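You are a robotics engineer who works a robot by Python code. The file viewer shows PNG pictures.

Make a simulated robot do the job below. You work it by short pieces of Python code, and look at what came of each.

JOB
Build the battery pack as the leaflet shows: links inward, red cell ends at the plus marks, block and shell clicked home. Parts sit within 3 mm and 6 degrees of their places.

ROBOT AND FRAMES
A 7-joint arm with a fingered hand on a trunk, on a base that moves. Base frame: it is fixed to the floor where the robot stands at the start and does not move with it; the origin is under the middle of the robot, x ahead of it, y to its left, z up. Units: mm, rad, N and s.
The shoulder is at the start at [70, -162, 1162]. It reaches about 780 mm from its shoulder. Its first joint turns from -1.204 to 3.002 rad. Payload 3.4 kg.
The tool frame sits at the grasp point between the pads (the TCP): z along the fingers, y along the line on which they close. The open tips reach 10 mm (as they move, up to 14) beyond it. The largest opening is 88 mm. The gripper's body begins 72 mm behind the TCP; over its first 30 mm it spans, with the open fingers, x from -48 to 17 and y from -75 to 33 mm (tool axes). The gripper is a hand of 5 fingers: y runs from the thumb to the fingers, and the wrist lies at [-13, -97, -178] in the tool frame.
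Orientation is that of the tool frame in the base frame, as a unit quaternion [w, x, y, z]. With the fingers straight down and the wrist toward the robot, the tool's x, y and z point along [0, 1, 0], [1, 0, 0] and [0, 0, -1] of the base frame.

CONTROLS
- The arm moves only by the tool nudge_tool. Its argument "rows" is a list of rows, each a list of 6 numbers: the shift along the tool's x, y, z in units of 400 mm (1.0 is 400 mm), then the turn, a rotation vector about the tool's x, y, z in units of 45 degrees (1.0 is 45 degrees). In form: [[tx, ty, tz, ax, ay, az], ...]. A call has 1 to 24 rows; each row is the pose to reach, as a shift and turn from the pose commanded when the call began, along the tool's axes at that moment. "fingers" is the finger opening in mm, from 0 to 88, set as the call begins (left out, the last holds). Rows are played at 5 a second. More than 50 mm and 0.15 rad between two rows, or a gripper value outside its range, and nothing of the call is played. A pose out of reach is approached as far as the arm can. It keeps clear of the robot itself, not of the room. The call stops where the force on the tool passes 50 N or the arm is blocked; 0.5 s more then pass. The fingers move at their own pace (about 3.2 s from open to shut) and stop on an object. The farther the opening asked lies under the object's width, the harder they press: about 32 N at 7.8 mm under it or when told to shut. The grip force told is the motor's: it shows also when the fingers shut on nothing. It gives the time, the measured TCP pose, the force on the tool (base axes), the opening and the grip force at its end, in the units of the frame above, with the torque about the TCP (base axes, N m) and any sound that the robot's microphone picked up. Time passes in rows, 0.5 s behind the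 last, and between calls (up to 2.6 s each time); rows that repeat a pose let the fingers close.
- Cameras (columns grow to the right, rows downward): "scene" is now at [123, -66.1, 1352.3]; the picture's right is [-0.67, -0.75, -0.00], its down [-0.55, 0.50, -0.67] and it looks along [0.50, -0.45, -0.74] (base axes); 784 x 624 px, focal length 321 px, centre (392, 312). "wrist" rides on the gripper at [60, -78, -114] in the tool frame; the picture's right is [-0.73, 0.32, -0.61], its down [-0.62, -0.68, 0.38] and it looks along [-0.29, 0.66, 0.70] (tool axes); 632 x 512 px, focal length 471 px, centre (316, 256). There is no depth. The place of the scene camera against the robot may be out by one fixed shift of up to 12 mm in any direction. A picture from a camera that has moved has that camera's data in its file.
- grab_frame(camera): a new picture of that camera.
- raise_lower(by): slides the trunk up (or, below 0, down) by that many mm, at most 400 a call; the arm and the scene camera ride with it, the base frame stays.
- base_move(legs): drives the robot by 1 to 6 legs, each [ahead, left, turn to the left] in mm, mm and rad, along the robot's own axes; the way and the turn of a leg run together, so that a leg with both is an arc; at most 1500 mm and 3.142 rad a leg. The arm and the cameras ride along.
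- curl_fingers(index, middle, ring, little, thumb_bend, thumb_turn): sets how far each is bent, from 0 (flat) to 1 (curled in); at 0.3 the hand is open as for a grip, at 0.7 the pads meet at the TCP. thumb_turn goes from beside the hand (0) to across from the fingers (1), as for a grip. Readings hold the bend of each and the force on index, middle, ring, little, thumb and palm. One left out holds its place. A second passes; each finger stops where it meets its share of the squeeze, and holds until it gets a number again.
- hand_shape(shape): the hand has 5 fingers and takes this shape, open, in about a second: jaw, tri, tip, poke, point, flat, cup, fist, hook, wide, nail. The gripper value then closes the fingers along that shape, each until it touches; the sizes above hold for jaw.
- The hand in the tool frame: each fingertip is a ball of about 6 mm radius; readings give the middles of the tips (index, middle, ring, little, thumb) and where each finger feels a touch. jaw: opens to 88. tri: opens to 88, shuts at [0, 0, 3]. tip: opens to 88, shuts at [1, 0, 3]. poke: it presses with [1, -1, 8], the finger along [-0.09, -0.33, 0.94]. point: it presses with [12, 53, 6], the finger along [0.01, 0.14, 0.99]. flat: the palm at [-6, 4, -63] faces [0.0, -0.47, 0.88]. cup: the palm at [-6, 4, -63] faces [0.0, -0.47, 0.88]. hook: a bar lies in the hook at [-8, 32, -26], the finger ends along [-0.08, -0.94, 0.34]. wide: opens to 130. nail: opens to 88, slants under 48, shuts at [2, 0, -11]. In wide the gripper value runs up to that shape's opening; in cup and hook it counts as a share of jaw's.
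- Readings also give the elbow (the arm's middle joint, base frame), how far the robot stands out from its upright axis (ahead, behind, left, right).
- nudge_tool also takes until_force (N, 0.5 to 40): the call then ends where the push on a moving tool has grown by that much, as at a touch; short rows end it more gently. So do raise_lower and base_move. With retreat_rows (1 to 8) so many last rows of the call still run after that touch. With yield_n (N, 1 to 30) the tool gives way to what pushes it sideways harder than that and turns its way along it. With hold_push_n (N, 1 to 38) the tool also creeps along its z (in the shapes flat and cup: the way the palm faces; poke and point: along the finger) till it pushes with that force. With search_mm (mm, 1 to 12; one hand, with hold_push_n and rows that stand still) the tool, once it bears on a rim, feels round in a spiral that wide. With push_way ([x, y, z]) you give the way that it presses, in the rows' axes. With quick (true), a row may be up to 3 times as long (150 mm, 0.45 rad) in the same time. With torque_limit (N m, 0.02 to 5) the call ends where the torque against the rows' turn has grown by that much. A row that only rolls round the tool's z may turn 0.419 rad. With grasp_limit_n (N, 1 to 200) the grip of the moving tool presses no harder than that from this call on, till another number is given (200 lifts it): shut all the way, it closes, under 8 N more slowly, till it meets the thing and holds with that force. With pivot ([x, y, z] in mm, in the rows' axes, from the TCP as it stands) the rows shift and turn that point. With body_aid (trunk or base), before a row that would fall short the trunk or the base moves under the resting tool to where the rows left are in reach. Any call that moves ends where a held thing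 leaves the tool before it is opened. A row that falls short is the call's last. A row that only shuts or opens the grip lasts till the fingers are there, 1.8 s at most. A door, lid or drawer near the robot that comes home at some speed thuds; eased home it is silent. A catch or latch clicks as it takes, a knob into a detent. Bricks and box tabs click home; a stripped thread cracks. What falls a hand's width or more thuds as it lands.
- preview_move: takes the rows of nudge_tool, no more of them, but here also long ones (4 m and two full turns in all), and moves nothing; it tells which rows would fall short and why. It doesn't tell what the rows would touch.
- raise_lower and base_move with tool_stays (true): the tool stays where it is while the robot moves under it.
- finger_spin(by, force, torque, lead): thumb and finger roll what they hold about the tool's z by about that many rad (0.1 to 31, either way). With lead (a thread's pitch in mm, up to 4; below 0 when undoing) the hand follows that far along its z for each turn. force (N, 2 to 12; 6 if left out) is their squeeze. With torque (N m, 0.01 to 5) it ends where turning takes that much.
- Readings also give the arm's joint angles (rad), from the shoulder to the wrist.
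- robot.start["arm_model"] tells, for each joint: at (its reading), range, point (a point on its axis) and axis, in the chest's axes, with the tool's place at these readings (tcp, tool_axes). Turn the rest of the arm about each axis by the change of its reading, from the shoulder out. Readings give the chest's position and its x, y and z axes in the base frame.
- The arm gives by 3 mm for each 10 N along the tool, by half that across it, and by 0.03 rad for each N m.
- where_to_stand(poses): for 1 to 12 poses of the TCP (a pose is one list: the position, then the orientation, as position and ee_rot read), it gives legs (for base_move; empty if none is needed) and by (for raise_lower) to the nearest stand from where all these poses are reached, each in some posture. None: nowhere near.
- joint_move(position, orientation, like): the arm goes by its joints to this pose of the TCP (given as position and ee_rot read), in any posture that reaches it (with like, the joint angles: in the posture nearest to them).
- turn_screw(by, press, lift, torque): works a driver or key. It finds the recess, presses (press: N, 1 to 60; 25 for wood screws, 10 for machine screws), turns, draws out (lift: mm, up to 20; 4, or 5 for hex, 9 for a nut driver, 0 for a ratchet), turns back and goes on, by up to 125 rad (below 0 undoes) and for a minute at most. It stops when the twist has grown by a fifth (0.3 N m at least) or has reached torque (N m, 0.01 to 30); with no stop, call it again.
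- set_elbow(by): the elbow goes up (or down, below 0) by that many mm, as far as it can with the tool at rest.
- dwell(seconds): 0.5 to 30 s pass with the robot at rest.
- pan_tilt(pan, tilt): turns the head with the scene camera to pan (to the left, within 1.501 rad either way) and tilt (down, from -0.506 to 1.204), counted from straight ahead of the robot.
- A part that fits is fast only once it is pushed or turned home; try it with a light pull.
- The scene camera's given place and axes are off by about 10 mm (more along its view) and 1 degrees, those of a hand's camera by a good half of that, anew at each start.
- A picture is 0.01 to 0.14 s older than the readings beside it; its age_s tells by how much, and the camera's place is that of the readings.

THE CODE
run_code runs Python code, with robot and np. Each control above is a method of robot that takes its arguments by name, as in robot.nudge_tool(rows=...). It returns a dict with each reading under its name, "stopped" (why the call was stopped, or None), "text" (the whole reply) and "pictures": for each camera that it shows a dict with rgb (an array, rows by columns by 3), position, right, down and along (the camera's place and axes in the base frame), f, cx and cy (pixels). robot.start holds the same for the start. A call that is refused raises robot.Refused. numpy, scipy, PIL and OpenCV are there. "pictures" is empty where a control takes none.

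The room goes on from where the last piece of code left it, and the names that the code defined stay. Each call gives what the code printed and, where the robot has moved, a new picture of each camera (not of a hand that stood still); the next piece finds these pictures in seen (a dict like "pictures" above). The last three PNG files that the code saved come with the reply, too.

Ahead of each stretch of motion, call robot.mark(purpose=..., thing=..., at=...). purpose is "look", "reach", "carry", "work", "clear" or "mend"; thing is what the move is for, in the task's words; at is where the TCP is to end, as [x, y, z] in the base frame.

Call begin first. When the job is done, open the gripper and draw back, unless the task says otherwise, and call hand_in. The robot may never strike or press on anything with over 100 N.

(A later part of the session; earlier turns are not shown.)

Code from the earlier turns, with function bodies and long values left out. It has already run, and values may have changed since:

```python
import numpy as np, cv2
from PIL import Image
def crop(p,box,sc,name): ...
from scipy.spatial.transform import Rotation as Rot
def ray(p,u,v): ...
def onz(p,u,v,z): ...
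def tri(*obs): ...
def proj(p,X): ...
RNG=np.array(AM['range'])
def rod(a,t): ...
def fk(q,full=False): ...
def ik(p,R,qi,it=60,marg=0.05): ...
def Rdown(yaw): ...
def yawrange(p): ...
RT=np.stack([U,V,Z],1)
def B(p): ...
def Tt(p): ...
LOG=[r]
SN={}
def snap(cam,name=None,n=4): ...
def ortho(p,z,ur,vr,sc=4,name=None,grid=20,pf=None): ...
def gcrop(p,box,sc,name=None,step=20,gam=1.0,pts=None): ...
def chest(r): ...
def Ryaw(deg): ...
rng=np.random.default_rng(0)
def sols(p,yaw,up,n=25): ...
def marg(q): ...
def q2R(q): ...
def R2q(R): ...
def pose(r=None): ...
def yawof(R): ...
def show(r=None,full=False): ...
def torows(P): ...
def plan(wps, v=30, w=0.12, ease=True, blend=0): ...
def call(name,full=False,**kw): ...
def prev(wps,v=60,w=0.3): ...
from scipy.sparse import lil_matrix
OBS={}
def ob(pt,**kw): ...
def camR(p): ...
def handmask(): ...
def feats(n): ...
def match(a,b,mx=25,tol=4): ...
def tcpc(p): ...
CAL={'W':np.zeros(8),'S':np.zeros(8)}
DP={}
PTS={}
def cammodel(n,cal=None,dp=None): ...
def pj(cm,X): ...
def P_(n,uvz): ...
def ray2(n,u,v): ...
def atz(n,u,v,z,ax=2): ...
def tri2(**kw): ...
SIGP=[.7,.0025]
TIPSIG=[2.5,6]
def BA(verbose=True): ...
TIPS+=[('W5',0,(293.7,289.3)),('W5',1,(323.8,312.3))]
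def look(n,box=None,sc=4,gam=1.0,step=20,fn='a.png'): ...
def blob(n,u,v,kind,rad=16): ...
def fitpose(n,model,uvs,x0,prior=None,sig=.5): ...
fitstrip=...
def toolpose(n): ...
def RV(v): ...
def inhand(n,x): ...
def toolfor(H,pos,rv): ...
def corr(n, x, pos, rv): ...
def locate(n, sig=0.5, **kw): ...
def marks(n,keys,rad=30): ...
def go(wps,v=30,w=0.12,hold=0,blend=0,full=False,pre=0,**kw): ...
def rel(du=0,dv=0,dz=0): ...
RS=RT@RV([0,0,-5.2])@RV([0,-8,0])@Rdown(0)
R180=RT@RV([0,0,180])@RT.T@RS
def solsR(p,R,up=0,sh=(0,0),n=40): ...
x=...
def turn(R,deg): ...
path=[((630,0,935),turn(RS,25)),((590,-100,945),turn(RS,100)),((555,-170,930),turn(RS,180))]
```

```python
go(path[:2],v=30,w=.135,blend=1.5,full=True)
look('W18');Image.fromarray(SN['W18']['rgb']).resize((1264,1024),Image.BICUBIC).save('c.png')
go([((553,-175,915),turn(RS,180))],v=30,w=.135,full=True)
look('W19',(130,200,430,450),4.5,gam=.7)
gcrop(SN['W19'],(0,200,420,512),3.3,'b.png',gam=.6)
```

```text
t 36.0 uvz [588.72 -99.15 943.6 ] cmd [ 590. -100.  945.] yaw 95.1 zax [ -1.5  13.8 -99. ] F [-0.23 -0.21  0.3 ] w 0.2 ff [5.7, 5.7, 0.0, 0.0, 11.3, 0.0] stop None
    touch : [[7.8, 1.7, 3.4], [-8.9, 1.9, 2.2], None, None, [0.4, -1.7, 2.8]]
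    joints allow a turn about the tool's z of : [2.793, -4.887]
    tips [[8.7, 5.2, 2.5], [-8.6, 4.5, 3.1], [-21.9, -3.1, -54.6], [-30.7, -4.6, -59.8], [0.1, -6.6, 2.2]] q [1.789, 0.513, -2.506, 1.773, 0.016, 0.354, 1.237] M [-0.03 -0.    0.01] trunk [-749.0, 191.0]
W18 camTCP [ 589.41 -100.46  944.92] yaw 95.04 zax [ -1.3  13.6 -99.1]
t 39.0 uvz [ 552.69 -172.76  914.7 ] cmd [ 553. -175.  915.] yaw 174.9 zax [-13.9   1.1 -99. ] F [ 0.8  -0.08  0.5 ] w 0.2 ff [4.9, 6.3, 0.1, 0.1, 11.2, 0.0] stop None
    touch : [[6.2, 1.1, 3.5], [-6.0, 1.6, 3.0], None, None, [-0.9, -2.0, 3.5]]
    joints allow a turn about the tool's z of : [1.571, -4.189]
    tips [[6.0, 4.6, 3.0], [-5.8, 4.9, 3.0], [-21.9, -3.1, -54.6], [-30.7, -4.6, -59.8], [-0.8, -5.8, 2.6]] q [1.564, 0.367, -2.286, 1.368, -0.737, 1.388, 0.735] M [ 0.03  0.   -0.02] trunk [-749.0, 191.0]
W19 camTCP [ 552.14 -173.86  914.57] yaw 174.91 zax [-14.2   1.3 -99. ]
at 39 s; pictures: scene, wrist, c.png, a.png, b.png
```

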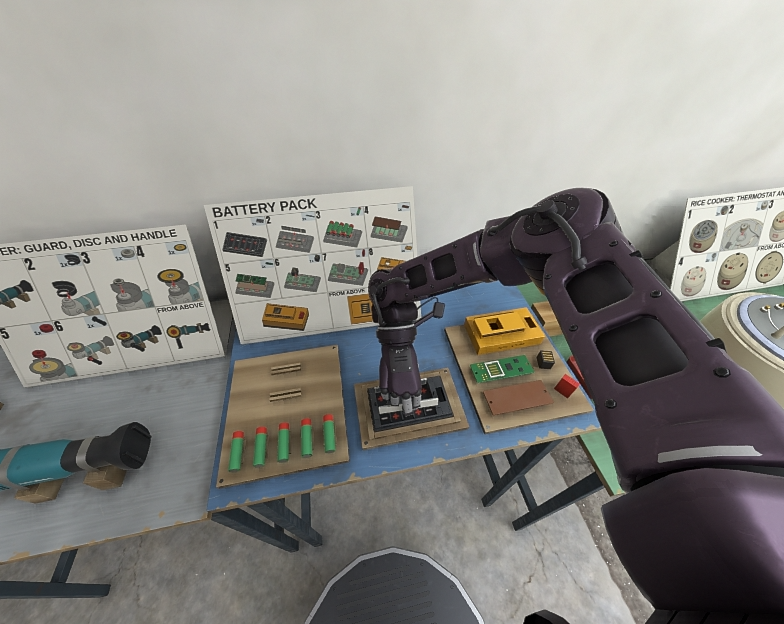

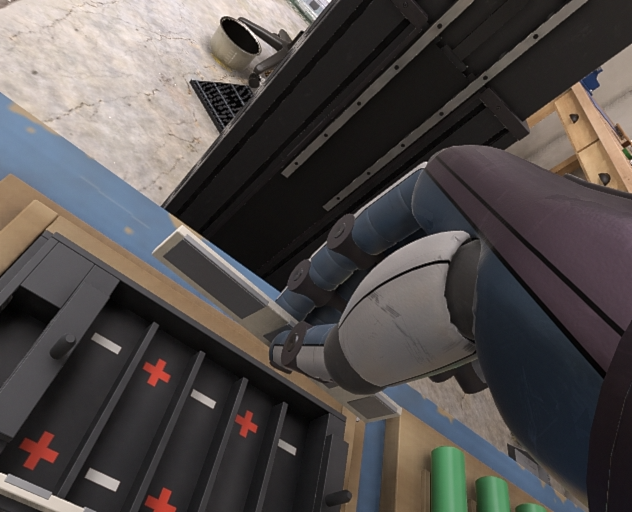

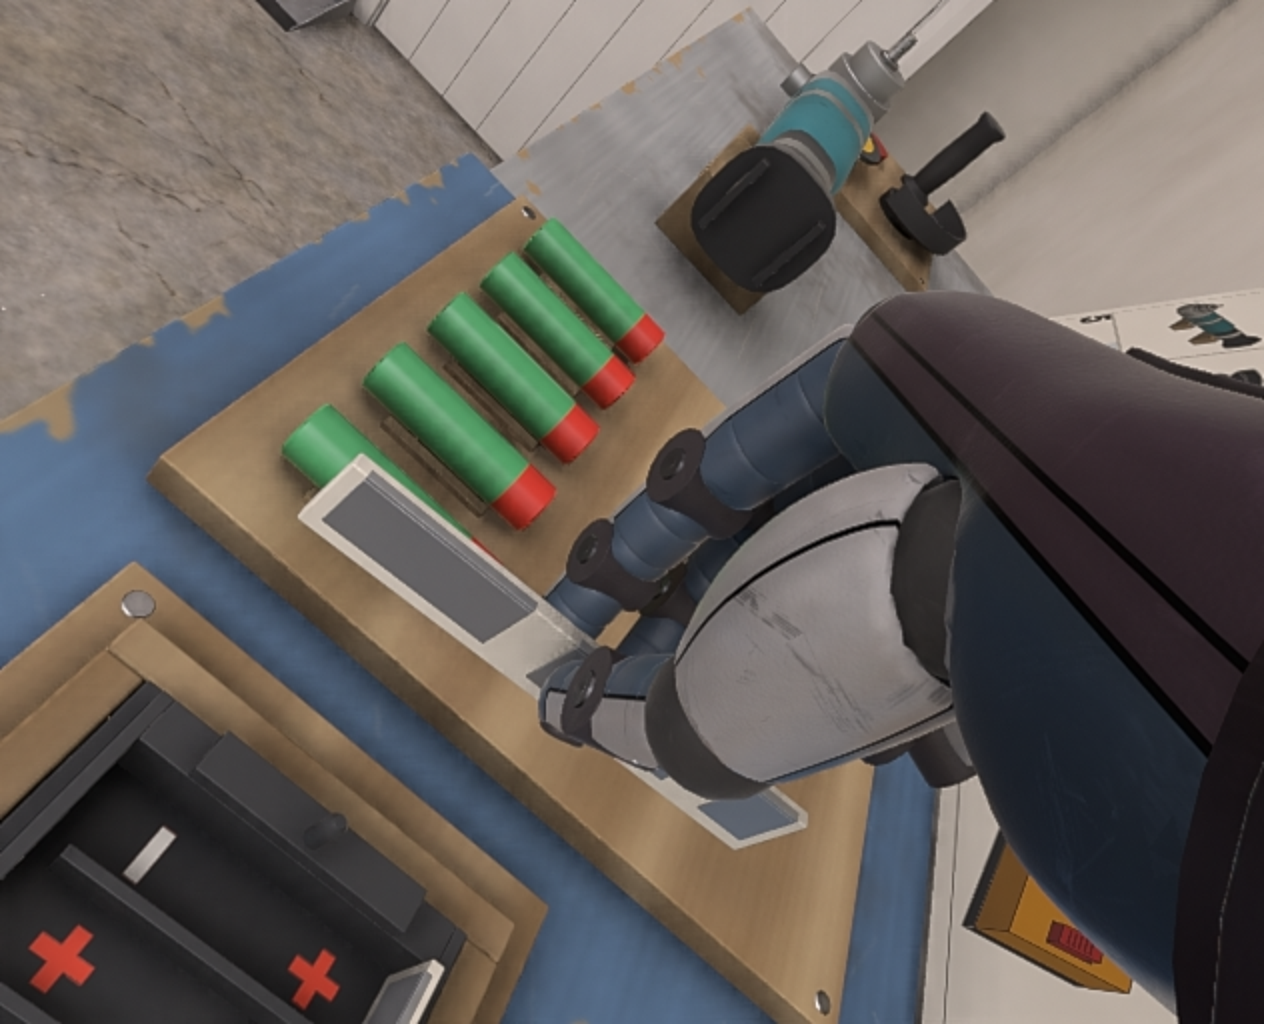

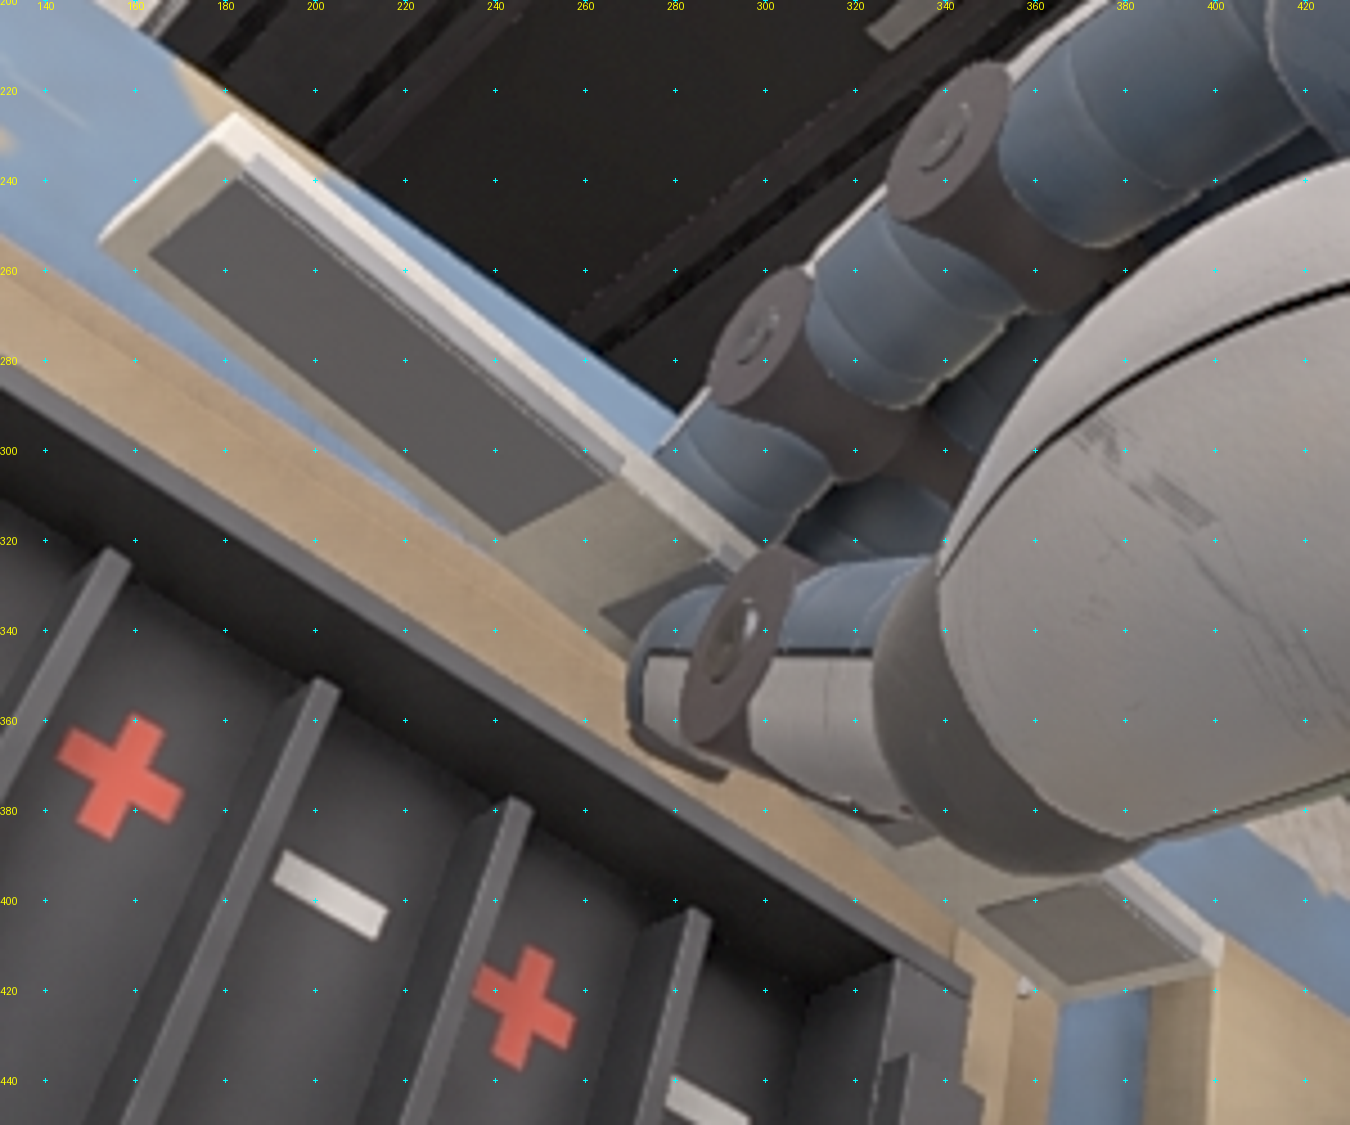

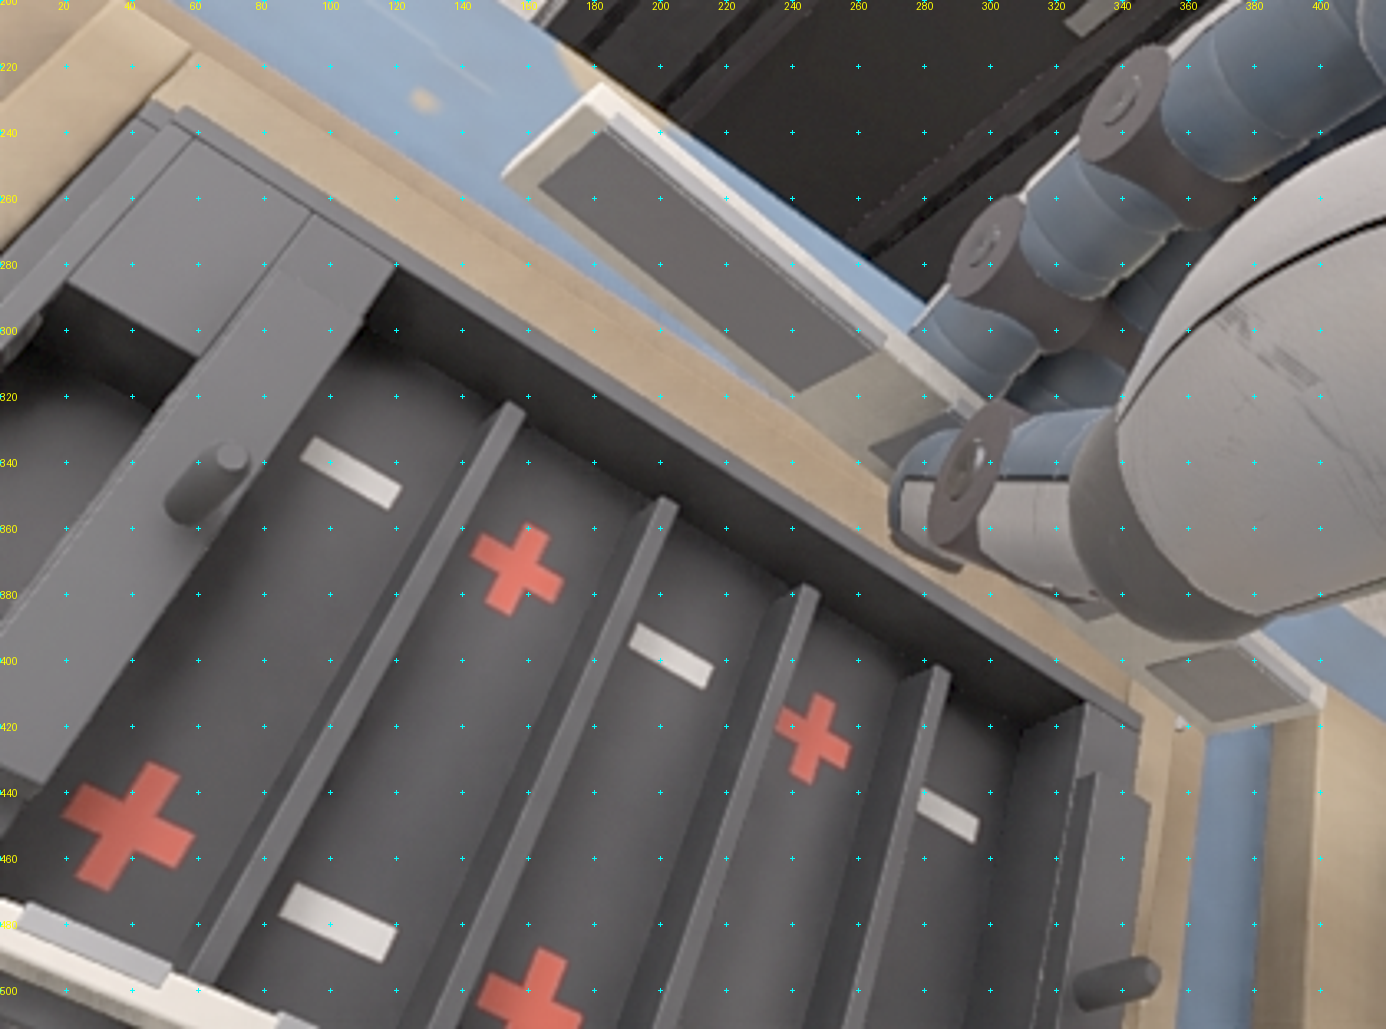

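```python
for k,uv in dict(m5=(106.5,343),p4=(156.5,372.5),m3=(203,398.7),p2=(246.3,423.5),p5=(39,450),m4=(102.3,479.3)).items():
    ob(k,W19=blob('W19',*uv,k[0],rad=28))
OBS['m4'].pop('W10');OBS['p5'].pop('W9')
for k,uv in dict(p2=(31,479.5),p1=(157,489.5)).items():
    ob(k,W18=blob('W18',*uv,k[0],rad=22))
ob('screwFR',W18=(411.5,501));ob('screwNL',W18=(264.5,106.5));ob('fixFL',W18=(274.3,454.3));ob('fixscrewNL',W18=(69,302.3),W1=(77.3,508.3),S1=(362,419.5))
ob('wallNLin',W19=(329.3,413));ob('ledgeNLi',W19=(332.3,433.7));OBS['ledgeNLi'].pop('W10');ob('ledgeNLo',W19=(349,443.5),W18=(115,366));ob('ledgeFRi',W19=(12.7,437.3));ob('pinLtop',W19=(347,495.3));ob('pinRtop',W19=(70.3,338.8),W9=(314.8,461))
ob('rib1N',W19=(285.7,402.7),W9=(88.5,433.3));ob('rib3N',W19=(203,352),W9=(179,486.5));ob('rib2N',W19=(245.7,378.3),W9=(135.7,461));ob('rib4N',W19=(156.3,323.3),W9=(220.5,511))
BA()
x=fitstrip('W19',[550,-175,908,0,0,179],TLB=(182.5,224.7),TLF=(177.5,231.3),BLF=(151.3,253.3),TRB=(402,408),TRF=(401.3,415),BRF=(365.7,423))
print(Rot.from_matrix(RV(x[3:])@RV([0,0,180])).as_rotvec(degrees=True),inhand('W19',x)[0])
print(atz('W19',119.7,279.5,PTS['wallNLin'][2]))
```

```text
cost 444 m 1578 it 24
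W [ 5.23  4.09 -7.66  0.54  0.07 -0.09 -0.95  0.04] sd [0.52 0.46 0.9  0.12 0.14 0.12 0.3  0.3 ]
S [ 8.61  3.18 13.62  0.03  0.28  0.53  0.12  0.4 ]
S0 [0.01 0.04 0.27] [-0.03  0.01 -0.04]
S1 [ 0.16 -0.39 -0.62] [0.02 0.   0.03]
S3 [-0.04  0.08  0.  ] [ 0.01 -0.01 -0.01]
W0 [ 0.17 -0.04  0.1 ] [-0.01 -0.05 -0.  ]
W1 [ 1.4  -0.13 -0.54] [-0.1  -0.1   0.08]
W10 [-1.08  0.66  0.75] [ 0.08  0.08 -0.04]
W18 [-0.08 -0.83 -0.6 ] [-0.05 -0.04 -0.1 ]
W19 [ 1.35 -0.2  -0.2 ] [-0.03 -0.01 -0.04]
W2 [ 0.49 -0.64  0.23] [-0.01 -0.02 -0.03]
W3 [-0.46  0.31 -0.33] [-0.05  0.08  0.11]
W4 [ 0.13 -0.38  0.53] [ 0.08  0.33 -0.01]
W5 [-0.65  0.11  0.02] [-0.11 -0.29 -0.08]
W6 [-0.28  0.27  0.12] [ 0.09 -0.07  0.01]
W9 [-0.98  0.28 -0.25] [-0.07 -0.09 -0.04]
fL [710.91 100.51 870.2 ] sd [0.9 0.6 1.3] res 0.5
fR [710.26  -3.86 869.01] sd [0.5 0.7 0.9] res 0.2
fLb [708.63 100.17 851.16] sd [1.  0.7 1.8] res 1.4
fRb [706.89  -3.41 851.74] sd [0.5 0.7 1.1] res 0.5
nL [651.45 101.08 869.06] sd [0.7 0.6 1.5] res 0.8
nR [649.64  -3.18 870.1 ] sd [0.5 0.6 1.3] res 0.0
nRb [646.61  -2.95 852.79] sd [0.5 0.6 1.4] res 0.2
screwFR [744.19 -53.66 852.24] sd [0.5 0.5 0.8] res 0.9
screwNL [512.44 152.21 852.97] sd [0.9 1.2 1.3] res 0.1
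bcR [751.18 -61.05 852.65] sd [0.5 0.6 0.9] res 0.7
fl2 [707.55  20.8  870.77] sd [0.7 0.7 1.5] res 0.1
nl2 [647.68  21.17 870.96] sd [0.5 0.6 1.5] res 0.7
p1 [ 600.92 -133.2   858.1 ] sd [0.4 0.4 0.8] res 0.3
p2 [ 560.5  -153.95  858.24] sd [0.4 0.4 0.8] res 0.4
m1 [ 560.67 -132.59  858.98] sd [0.5 0.6 1.8] res 0.8
m2 [ 600.8  -154.41  858.  ] sd [0.6 0.7 1.4] res 0.5
fixFL [646.   -86.44 852.36] sd [0.4 0.4 0.8] res 0.4
frameFL [ 635.   -100.68  861.46] sd [0.5 0.5 0.9] res 0.1
frameFLin [ 625.26 -110.53  862.58] sd [0.5 0.5 0.9] res 0.6
wallFLout [ 620.74 -114.1   871.04] sd [0.5 0.5 0.9] res 0.4
wallFLin [ 617.42 -124.11  871.47] sd [0.5 0.5 0.9] res 0.4
ledgeFLo [ 606.69 -114.46  876.04] sd [0.5 0.5 0.9] res 0.7
ledgeFLi [ 606.77 -123.78  875.87] sd [0.5 0.5 0.9] res 0.5
p3 [ 600.53 -175.9   857.7 ] sd [0.7 1.  1.8] res 0.4
m3 [ 560.26 -175.15  858.31] sd [0.4 0.4 0.8] res 0.2
m4 [ 600.12 -196.88  858.42] sd [0.4 0.5 0.9] res 0.4
p4 [ 560.   -196.56  858.17] sd [0.4 0.4 0.9] res 0.3
p5 [ 600.05 -218.11  858.87] sd [0.5 0.6 1.5] res 0.2
wallNLin [ 544.74 -123.34  871.91] sd [0.4 0.4 0.8] res 0.9
ledgeNLo [ 555.69 -114.    876.5 ] sd [0.4 0.4 0.8] res 0.7
pinLtop [ 580.96 -120.41  886.42] sd [0.4 0.4 0.7] res 1.0
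rib1F [ 613.23 -144.11  866.53] sd [0.6 0.6 1.3] res 0.4
rib2F [ 612.6  -165.26  866.83] sd [0.6 0.8 1.3] res 0.3
rib3F [ 612.48 -186.44  866.71] sd [0.7 1.1 1.7] res 0.1
rib4F [ 611.58 -206.89  867.96] sd [0.6 1.2 1.6] res 0.1
wallFRin [ 615.85 -227.61  871.52] sd [0.6 1.4 1.5] res 0.2
rib4Fb [ 612.26 -206.99  857.57] sd [0.7 1.3 1.8] res 0.5
floorFR [ 617.21 -228.77  856.38] sd [0.7 1.5 1.8] res 0.1
ledgeFRi [ 604.84 -227.79  875.9 ] sd [0.5 0.5 0.8] res 0.4
ledgeNLi [ 555.6  -123.09  876.08] sd [0.4 0.4 0.8] res 0.6
pockFL [ 592.13 -236.96  876.21] sd [0.5 1.3 1.4] res 0.0
pockFR [ 594.49 -251.4   871.45] sd [0.5 1.4 1.5] res 0.2
fixscrewNL [524.94 -92.21 853.26] sd [0.5 0.5 0.9] res 0.5
pinRtop [ 579.45 -230.77  887.16] sd [0.5 0.5 0.8] res 0.6
rib1N [ 548.29 -143.42  866.95] sd [0.4 0.4 0.8] res 0.1
rib3N [ 547.9  -185.84  866.87] sd [0.4 0.4 0.8] res 0.2
rib2N [ 548.13 -164.77  866.93] sd [0.4 0.4 0.8] res 0.1
rib4N [ 547.69 -207.25  866.92] sd [0.5 0.5 0.8] res 0.2
fit [ 552.12 -174.1   907.32   10.14    4.1   175.54] sd [0.41 0.15 0.47 0.88 0.64 0.33] res [-0.  -0.3 -0.1 -0.5  0.2  0.8  0.4  0.1 -0.3  0.4 -0.3 -0.6]
[-2.67  6.61 -4.12] [0.15 0.35 7.18]
[ 543.13 -227.44  871.91]
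at 39 s; pictures: none, as the robot has not moved
```

```python
CAL['W']=CAL['W'].copy();CAL['W'][2]=-10;CAL['W'][6]=0
for n in('W18','W19'):print(n,Tt(SN[n]['last']['position']),Tt(tcpc(SN[n])[0]),SN[n]['f'])
BA(False)
for n in DP:print(n,Tt(DP[n][:3]),Tt(DP[n][3:])*57.3)
print(PTS['p1'],PTS['p4'])
for n,i,uv in TIPS:
    x_,R=tcpc(SN[n]);print(n,i,pj(cammodel(n,dp=np.zeros(6)),x_+R@np.array(SN[n]['last']['fingertips'][i]))-uv)
```

```text
W18 [588.72 -99.15 943.6 ] [ 589.41 -100.46  944.92] 470.7
W19 [ 552.69 -172.76  914.7 ] [ 552.14 -173.86  914.57] 470.7
cost 514 m 1578 it 39
W [  5.14   3.91 -11.9    0.63   0.1   -0.14  -0.24   0.14] sd [0.53 0.47 0.9  0.12 0.14 0.12 0.3  0.31]
S [10.01  3.61 10.71  0.08  0.16  0.62  0.05  0.5 ]
S0 [-0.33  0.06  0.03] [-0.01  0.01 -0.04]
S1 [ 0.38 -0.31 -0.32] [0.02 0.   0.03]
S3 [ 0.02 -0.01  0.  ] [ 0.01 -0.01 -0.01]
W0 [-0.01  0.06 -0.01] [0.01 0.   0.01]
W1 [0.7  0.11 0.07] [-0.09 -0.1   0.09]
W2 [ 0.32 -0.43  0.29] [ 0.01 -0.03 -0.01]
W3 [-0.83  0.43  0.01] [-0.04  0.08  0.11]
W4 [-0.03 -0.36 -0.45] [ 0.05  0.02 -0.01]
W5 [-0.11 -0.05  0.28] [-0.06  0.08 -0.08]
W6 [ 0.27  0.05 -0.1 ] [ 0.11 -0.03  0.04]
W9 [-0.72 -0.1   0.06] [-0.08 -0.06 -0.02]
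W10 [-0.15  0.03  0.49] [ 0.11  0.03 -0.01]
W11 [-0.53  0.57 -1.52] [ 0.02 -0.07  0.09]
W12 [ 1.07 -0.84 -0.46] [0.04 0.   0.  ]
W18 [ 0.02  0.41 -0.35] [ 0.03 -0.02 -0.03]
W19 [ 0.5  -0.12 -0.25] [-0.03  0.01 -0.02]
[ 600.84 -132.81  858.11] [ 559.67 -197.09  857.76]
W4 0 [ 2.31 -1.3 ]
W4 1 [1.6  0.09]
W3 0 [ 1.62 -0.95]
W3 1 [-1.12 -1.18]
W1 0 [-0.93  1.01]
W1 1 [-1.83  0.45]
W3 4 [-0.92 -4.73]
W4 4 [ 0.71 -2.06]
W5 0 [-1.62  1.73]
W5 1 [ 0.07 -0.72]
at 39 s; pictures: none, as the robot has not moved
```

```python
from scipy.optimize._numdiff import approx_derivative,group_columns
import scipy.sparse as sp, scipy.sparse.linalg as spl
def BA(verbose=True,only=None):
    pts=[k for k in OBS if len(OBS[k])>1];ims=sorted({n for k in pts for n in OBS[k]});ii={n:i for i,n in enumerate(ims)}
    X0=np.array([B(PTS[k]) if k in PTS else B(tri2(**OBS[k])[0]) for k in pts])
    x0=np.r_[CAL['W'],CAL['S'],np.concatenate([DP.get(n,np.zeros(6)) for n in ims]),np.ravel(X0)];o1=16;o2=16+6*len(ims)
    per={n:([j for j,k in enumerate(pts) if n in OBS[k]],np.array([OBS[k][n] for k in pts if n in OBS[k]])) for n in ims}
    sg=np.r_[[5,5,10],[.01]*3,.002,.005,[12]*3,[.02]*3,.002,.005,np.concatenate([[SIGP[0]]*3+[SIGP[1]]*3 if n[0]=='W' else [1.5]*3+[.002]*3 for n in ims])]
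    tp=[]
    for n,i,uv in TIPS:
        x,R=tcpc(SN[n]);tp.append((n,x+R@np.array(SN[n]['last']['fingertips'][i]),np.array(uv),TIPSIG[i==4]))
    def res(x):
        cal={'W':x[:8],'S':x[8:16]};X=x[o2:].reshape(-1,3);out=[x[:o2]/sg]
        for n in ims:
            j,uv=per[n];out.append((pj(cammodel(n,cal[n[0]],x[o1+6*ii[n]:o1+6*ii[n]+6]),X[j])-uv).ravel()/.35)
        for n,Xt,uv,sig in tp: out.append((pj(cammodel(n,cal['W'],np.zeros(6)),Xt)-uv)/sig)
        return np.concatenate(out)
    m=len(res(x0));S=lil_matrix((m,len(x0)),dtype=int)
    for i in range(o2):S[i,i]=1
    r_=o2
    for n in ims:
        for j in per[n][0]:
            c=0 if n[0]=='W' else 8
            S[r_:r_+2,c:c+8]=1;S[r_:r_+2,o1+6*ii[n]:o1+6*ii[n]+6]=1;S[r_:r_+2,o2+3*j:o2+3*j+3]=1;r_+=2
    S[r_:,:8]=1
    S=S.tocsr();g=group_columns(S);x=x0
    damp=sp.diags(np.r_[np.zeros(o2),np.full(len(x0)-o2,1/15.**2)])
    for it in range(15):
        f=res(x);w=np.ones(m);e2=(f[o2:r_].reshape(-1,2)**2).sum(1);w[o2:r_]=np.repeat(1/(1+e2/6),2)
        J=approx_derivative(res,x,method='2-point',abs_step=1e-6,sparsity=(S,g));H=(J.T@sp.diags(w)@J).tocsc()
        dx=spl.spsolve(H+damp,-J.T@(w*f));x=x+dx
        if np.abs(dx[:o2]).max()<.01:break
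    CAL['W'],CAL['S']=x[:8].copy(),x[8:16].copy()
    for n in ims:DP[n]=x[o1+6*ii[n]:o1+6*ii[n]+6].copy()
    for j,k in enumerate(pts):PTS[k]=Tt(x[o2+3*j:o2+3*j+3])
    C=np.linalg.inv((H+damp*1e-3).toarray());sd=np.sqrt(np.diag(C));bad=0
    for k in pts:
        if k[0]=='_' and (max(np.linalg.norm(P_(n,PTS[k])-uv) for n,uv in OBS[k].items())>1.0 or not 700<PTS[k][2]<1300): del OBS[k],PTS[k];bad+=1
    print('cost',round(f@(w*f)),'m',m,'it',it,'pruned',bad)
    sc=np.array([1,1,1,57.3,57.3,57.3,100,100])
    print('W',CAL['W']*sc,'sd',sd[:8]*sc);print('S',CAL['S']*sc)
    if verbose:
        for n in ims:
            if only is None or n in only:print(n,Tt(DP[n][:3]),Tt(DP[n][3:])*57.3)
        for j,k in enumerate(pts):
            if k[0]!='_' and (only is None or any(n in OBS[k] for n in only)):print(k,PTS[k],'sd',sd[o2+3*j:o2+3*j+3].round(1),'res',max(round(float(np.linalg.norm(P_(n,PTS[k])-uv)),1) for n,uv in OBS[k].items()))
for k in list(OBS):
    if k[0]=='_' and k in PTS and min(np.linalg.norm(B(PTS[k])-SN[n]['position']) for n in OBS[k])<130: print('drop',k,PTS[k]);del OBS[k],PTS[k]
SIGP[:]=[.6,.0015]
BA(False);BA()
```

```text
drop _W4W54 [ 575.61  111.5  1104.14]
drop _W4W59 [ 574.09  110.51 1106.32]
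drop _W4W517 [ 610.56  115.32 1048.68]
drop _W5W611 [644.15  79.32 860.22]
drop _W5W619 [640.44  80.61 859.  ]
drop _W4W67 [648.17 100.58 872.17]
drop _W4W68 [ 591.11  109.34 1046.06]
drop _W9W1023 [ 530.2  -123.33  968.15]
cost 302 m 1546 it 5 pruned 9
W [  5.28   3.71 -12.21   0.57   0.06  -0.14  -0.1    0.15] sd [0.38 0.34 0.67 0.07 0.07 0.09 0.16 0.2 ]
S [10.11  4.49 11.58  0.14  0.16  0.64 -0.    0.28]
cost 250 m 1510 it 7 pruned 0
W [  5.22   3.99 -12.4    0.66   0.08  -0.15  -0.09   0.15] sd [0.45 0.4  0.68 0.09 0.11 0.09 0.16 0.2 ]
S [10.77  4.19 11.27  0.13  0.09  0.66 -0.    0.27]
S0 [-0.23  0.03 -0.04] [-0.    0.02 -0.04]
S1 [ 0.34 -0.15 -0.28] [ 0.01 -0.    0.04]
S3 [-0.07 -0.02  0.14] [ 0.   -0.02 -0.  ]
W0 [-0.1   0.08 -0.06] [0.01 0.01 0.  ]
W1 [0.73 0.08 0.25] [-0.07 -0.07  0.07]
W10 [-0.03  0.1   0.48] [ 0.07  0.01 -0.02]
W18 [-0.    0.55 -0.31] [ 0.03 -0.02 -0.03]
W19 [ 0.45 -0.15 -0.26] [-0.02  0.01 -0.01]
W2 [ 0.35 -0.43  0.26] [ 0.02 -0.01 -0.02]
W3 [-0.93  0.44 -0.06] [-0.04  0.06  0.09]
W4 [-0.01 -0.37 -0.44] [ 0.03  0.03 -0.03]
W5 [-0.06 -0.18  0.13] [-0.02  0.   -0.04]
W6 [ 0.28  0.01 -0.1 ] [0.08 0.01 0.01]
W9 [-0.67 -0.1   0.14] [-0.06 -0.04  0.  ]
fL [709.59 101.5  872.4 ] sd [0.7 0.5 1. ] res 0.4
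fR [709.05  -2.75 871.39] sd [0.4 0.5 0.7] res 0.1
fLb [707.16 101.11 853.69] sd [0.7 0.5 1.3] res 1.5
fRb [705.66  -2.29 854.38] sd [0.4 0.5 0.9] res 0.5
nL [649.82 102.11 871.66] sd [0.5 0.5 1.2] res 1.4
nR [648.81  -2.16 871.4 ] sd [0.4 0.5 1. ] res 0.1
nRb [645.92  -1.97 854.  ] sd [0.4 0.5 1.1] res 0.2
screwFR [743.48 -52.77 854.01] sd [0.4 0.4 0.7] res 1.1
screwNL [511.14 153.41 854.71] sd [0.7 0.8 1. ] res 0.1
bcR [750.49 -60.04 854.51] sd [0.4 0.5 0.7] res 0.6
fl2 [706.69  21.88 872.39] sd [0.6 0.6 1.1] res 0.2
nl2 [646.73  22.2  872.33] sd [0.4 0.5 1.1] res 0.5
p1 [ 600.86 -132.73  858.08] sd [0.3 0.3 0.7] res 0.3
p2 [ 560.04 -153.88  857.83] sd [0.3 0.3 0.7] res 0.3
m1 [ 560.14 -132.19  858.44] sd [0.4 0.4 1.4] res 0.9
m2 [ 600.78 -154.17  858.06] sd [0.4 0.5 1.1] res 0.3
fixFL [645.82 -85.51 853.13] sd [0.4 0.3 0.7] res 0.4
frameFL [634.64 -99.77 862.42] sd [0.4 0.4 0.7] res 0.1
frameFLin [ 624.94 -109.69  863.41] sd [0.4 0.4 0.8] res 0.5
wallFLout [ 620.38 -113.27  871.9 ] sd [0.4 0.4 0.7] res 0.4
wallFLin [ 617.1  -123.37  872.26] sd [0.4 0.4 0.8] res 0.4
ledgeFLo [ 606.24 -113.63  876.82] sd [0.4 0.4 0.8] res 0.6
ledgeFLi [ 606.41 -123.07  876.57] sd [0.4 0.4 0.8] res 0.5
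p3 [ 600.44 -175.82  858.05] sd [0.5 0.7 1.3] res 0.2
m3 [ 559.87 -175.39  857.88] sd [0.3 0.3 0.7] res 0.1
m4 [ 600.5  -197.38  857.83] sd [0.3 0.4 0.7] res 0.2
p4 [ 559.69 -197.11  857.71] sd [0.4 0.4 0.7] res 0.3
p5 [ 600.32 -218.89  857.65] sd [0.4 0.4 1.1] res 0.0
wallNLin [ 543.88 -122.84  871.67] sd [0.3 0.3 0.7] res 0.4
ledgeNLo [ 554.99 -113.31  876.29] sd [0.3 0.3 0.7] res 0.4
pinLtop [ 580.69 -119.72  886.26] sd [0.3 0.3 0.6] res 1.0
rib1F [ 613.02 -143.61  867.17] sd [0.5 0.5 1. ] res 0.5
rib2F [ 612.43 -164.93  867.53] sd [0.5 0.6 1. ] res 0.5
rib3F [ 612.43 -186.35  867.37] sd [0.5 0.8 1.2] res 0.1
rib4F [ 611.57 -206.97  868.66] sd [0.5 0.9 1.2] res 0.0
wallFRin [ 615.92 -227.81  872.31] sd [0.5 1.  1.2] res 0.3
rib4Fb [ 612.26 -207.02  858.26] sd [0.5 1.1 1.4] res 0.6
floorFR [ 617.3  -228.92  857.12] sd [0.5 1.1 1.3] res 0.1
ledgeFRi [ 605.5  -228.89  875.64] sd [0.4 0.4 0.7] res 0.5
ledgeNLi [ 554.91 -122.51  875.85] sd [0.3 0.3 0.7] res 0.6
pockFL [ 592.04 -237.4   876.89] sd [0.4 0.9 1.1] res 0.0
pockFR [ 594.48 -251.92  872.14] sd [0.4 1.  1.1] res 0.2
fixscrewNL [523.94 -91.71 853.76] sd [0.4 0.4 0.8] res 0.8
pinRtop [ 579.59 -231.93  886.86] sd [0.4 0.4 0.7] res 0.5
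rib1N [ 547.55 -143.2   866.61] sd [0.3 0.3 0.7] res 0.2
rib3N [ 547.33 -186.27  866.52] sd [0.4 0.4 0.7] res 0.2
rib2N [ 547.47 -164.88  866.59] sd [0.3 0.3 0.7] res 0.1
rib4N [ 547.2  -208.01  866.57] sd [0.4 0.4 0.7] res 0.2
at 39 s; pictures: none, as the robot has not moved
```

```python
L=52.1
SM=dict(TLB=(1.5,L,9),TLF=(-1.5,L,9),BLF=(-1.5,L,-9),TRB=(1.5,-L,9),TRF=(-1.5,-L,9),BRF=(-1.5,-L,-9))
fitstrip('W6',[710,48,860,0,0,0],TLB=(175,227.3),TLF=(169.5,233.8),BLF=(148.5,258),TRB=(405.8,410),TRF=(405.3,417.5))
SM={k:(-a,-b,c) for k,(a,b,c) in SM.items()}
x=fitstrip('W19',[550,-175,908,0,0,0],TLB=(182.5,224.7),TLF=(177.5,231.3),BLF=(151.3,253.3),TRB=(402,408),TRF=(401.3,415),BRF=(365.7,423))
print(inhand('W19',x)[0])
wp=corr('W19',x,(546,-175.4,886),(0,0,-.38));print(wp[0],yawof(wp[1]),RT.T@wp[1][:,2])
prev([wp,corr('W19',x,(546,-175.4,870),(0,0,-.38))],v=8);
```

```text
fit [708.61  49.06 861.55  -1.1    1.    -1.33] sd [0.34 0.12 0.56 0.62 0.87 0.47] res [-0.1  0.2  0.2 -0.2 -0.1 -0.   0.5  0.1 -0.5 -0.1]
fit [ 552.35 -174.77  908.35   -2.83    6.43   -3.78] sd [0.43 0.16 0.49 0.41 0.58 0.36] res [-0.1 -0.2  0.  -0.4  0.1  0.7  0.3  0.1 -0.3  0.4 -0.1 -0.5]
[ 0.78 -0.67  5.92]
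[ 545.95 -175.93  892.67] 178.4755557227289 [-0.03  0.06 -1.  ]
5 every row is in reach
fingertips at the last pose, as now bent (base frame): [[422.0, -382.0, 873.0], [427.0, -371.0, 873.0], [441.0, -364.0, 932.0], [447.0, -357.0, 937.0], [435.0, -380.0, 873.0]]
at 39 s; pictures: scene, wrist
```

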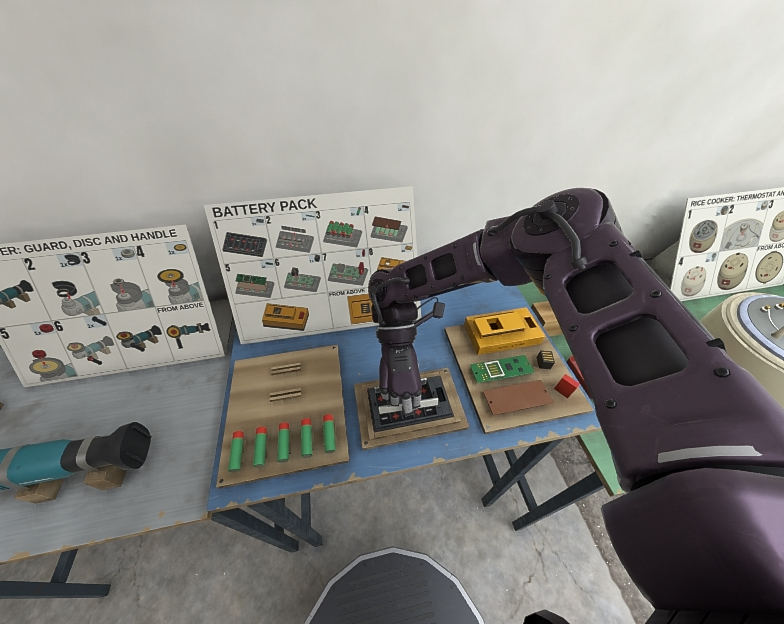

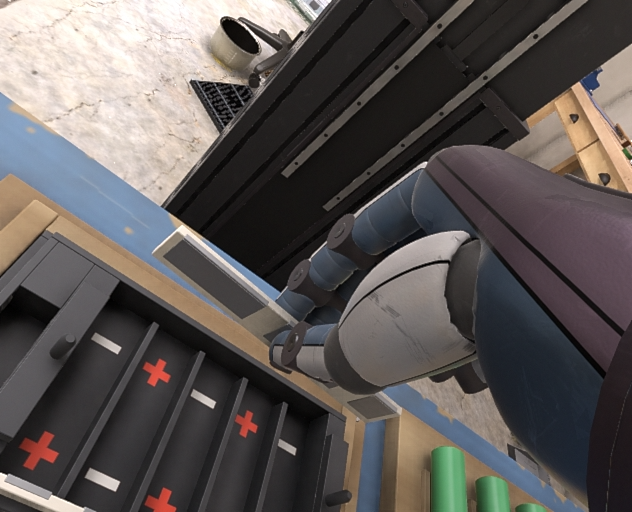

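```python
go([corr('W19',x,(546.3,-175.4,884.5),(0,0,-.38))],v=8,w=.04,hold=1,full=True)
look('W20',(120,200,440,460),4.3,gam=.6)
```

```text
t 40.4 uvz [ 544.57 -175.67  890.9 ] cmd [ 546.25 -175.93  891.17] yaw 178.5 zax [ -3.    5.2 -99.8] F [0.11 0.49 0.  ] w 0.2 ff [4.7, 6.7, 0.0, 0.0, 11.5, 0.0] stop None
    touch : [[8.5, 0.6, 2.4], [-6.7, 1.4, 2.6], None, None, [0.0, -1.6, 2.1]]
    joints allow a turn about the tool's z of : [1.745, -2.967]
    tips [[7.5, 4.5, 3.3], [-5.8, 4.9, 3.0], [-21.9, -3.1, -54.6], [-30.7, -4.6, -59.8], [0.3, -6.7, 1.7]] q [1.56, 0.403, -2.306, 1.492, -0.852, 1.222, 0.731] M [-0.    0.01  0.  ] trunk [-749.0, 191.0]
W20 camTCP [ 544.98 -174.15  891.24] yaw 178.44 zax [ -2.9   5.3 -99.8]
at 40 s; pictures: scene, wrist, a.png
```

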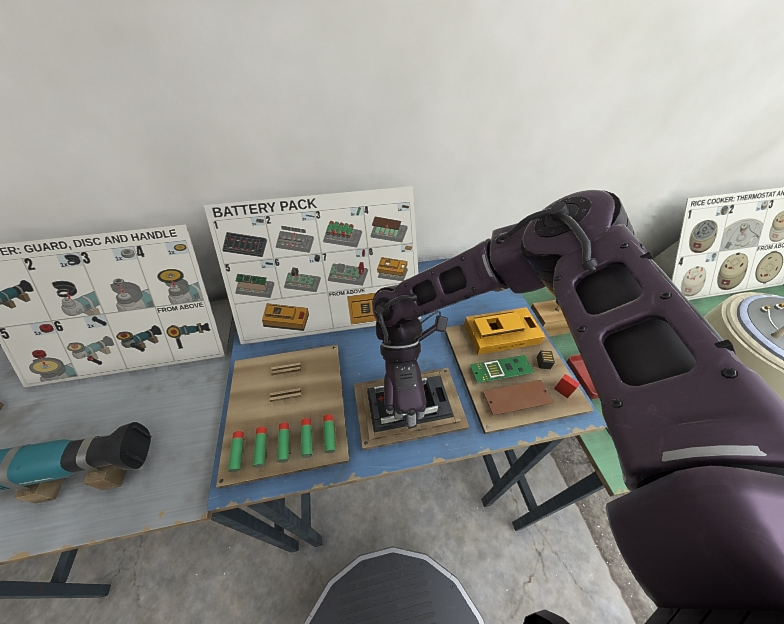

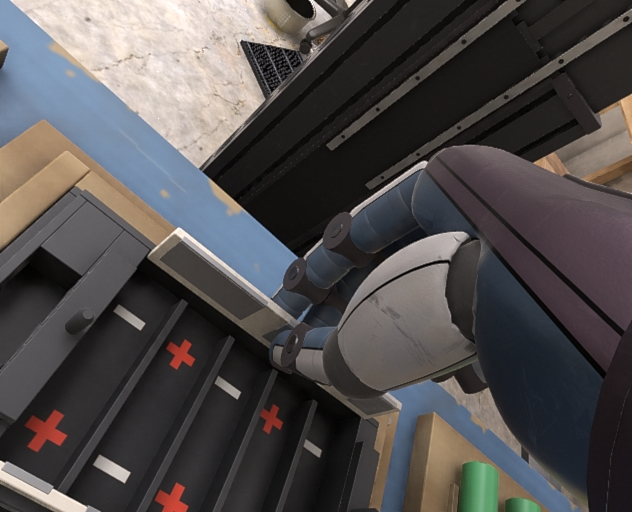

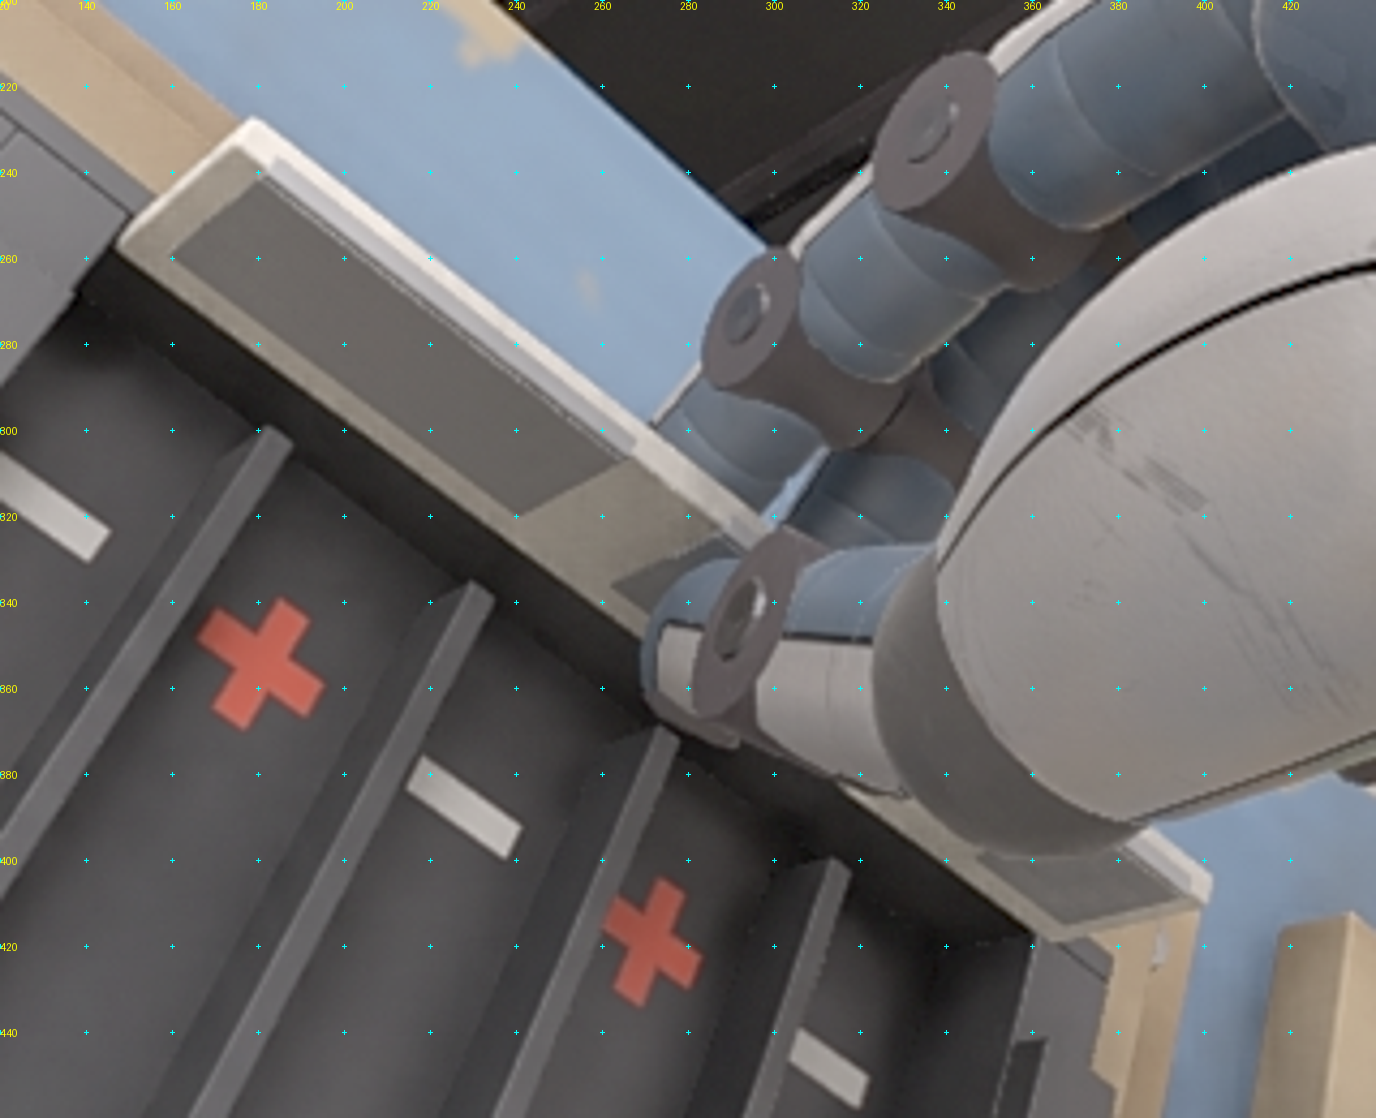

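```python
PTS['m5']=atz('W19',*OBS['m5']['W19'],857.8)
locate('W20',**marks('W20',['p5','m4','m5','p4','m3']),rib4N=(185,301),rib1N=(315.7,401),ledgeNLi=(363,441.3))
x=fitstrip('W20',[546,-175,885,0,0,0],TLB=(178.5,226.7),TLF=(173.5,233.3),BLF=(147,257),TRB=(402,404),TRF=(401.3,410.7),BRF=(365.7,419.3))
for k in('BLF','BRF'):print(k,x[:3]+RV(x[3:])@SM[k])
print(atz('W20',149.7,249.3,871.8),PTS['wallNLin'],inhand('W20',x)[0])
```

```text
locate W20 [-0.02 -0.85 -0.48] [0.02 0.01 0.05] res [ 0.2  0.1 -0.1 -0.  -0.   0.  -0.2 -0.2 -0.1  0.   0.   0.2 -0.3 -0.5  0.3  0.3] TCP [ 544.96 -175.    890.76]
fit [ 545.72 -176.03  884.93   -0.12   -1.26    1.25] sd [0.38 0.16 0.54 0.43 0.57 0.33] res [-0.2 -0.   0.2 -0.1  0.   0.1  0.2 -0.2 -0.2  0.3  0.  -0.1]
BLF [ 548.56 -228.1   876.09]
BRF [ 546.29 -123.92  875.84]
[ 542.78 -228.54  871.8 ] [ 543.88 -122.84  871.67] [ 1.31 -0.97  5.74]
at 40 s; pictures: none, as the robot has not moved
```

```python
a=corr('W20',x,(546.1,-175.7,883.5),(0,-.5,-.3));b=corr('W20',x,(545.9,-175.7,878),(0,-.5,-.3));c=corr('W20',x,(545.1,-175.7,876.8),(0,-.5,-.3));d=corr('W20',x,(545.1,-175.7,872.5),(0,-.5,-.3))
go([a,b,c,d],v=2,w=.015,hold=1,until_force=3,full=True)
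look('W21',(120,200,440,460),4.3,gam=.6)
```

```text
t 42.7 uvz [ 545.19 -174.09  879.3 ] cmd [ 545.75 -175.6   881.75] yaw 177.2 zax [ -4.3   5.7 -99.7] F [ 0.89 -0.04  0.3 ] w 0.2 ff [4.6, 6.6, 0.0, 0.0, 11.3, 0.0] stop stopped in row 9: the force on the tool changed by as much as was asked; the commanded pose now lies on the row's line, as far along as the tool got
    touch : [[8.5, 1.5, 3.8], [-6.9, 1.2, 2.3], None, None, [0.1, -2.2, 2.5]]
    joints allow a turn about the tool's z of : [1.745, -2.967]
    stopped in row 9 : the force on the tool changed by as much as was asked; the commanded pose now lies on the row's line, as far along as the tool got
    tips [[7.5, 4.5, 3.3], [-7.7, 5.0, 3.7], [-21.9, -3.1, -54.6], [-30.7, -4.6, -59.8], [0.3, -6.7, 1.7]] q [1.527, 0.398, -2.299, 1.449, -0.84, 1.227, 0.719] M [-0.05 -0.04  0.02] trunk [-749.0, 191.0]
W21 camTCP [ 545.25 -174.02  880.8 ] yaw 177.22 zax [ -4.2   5.7 -99.7]
at 43 s; pictures: scene, wrist, a.png
```

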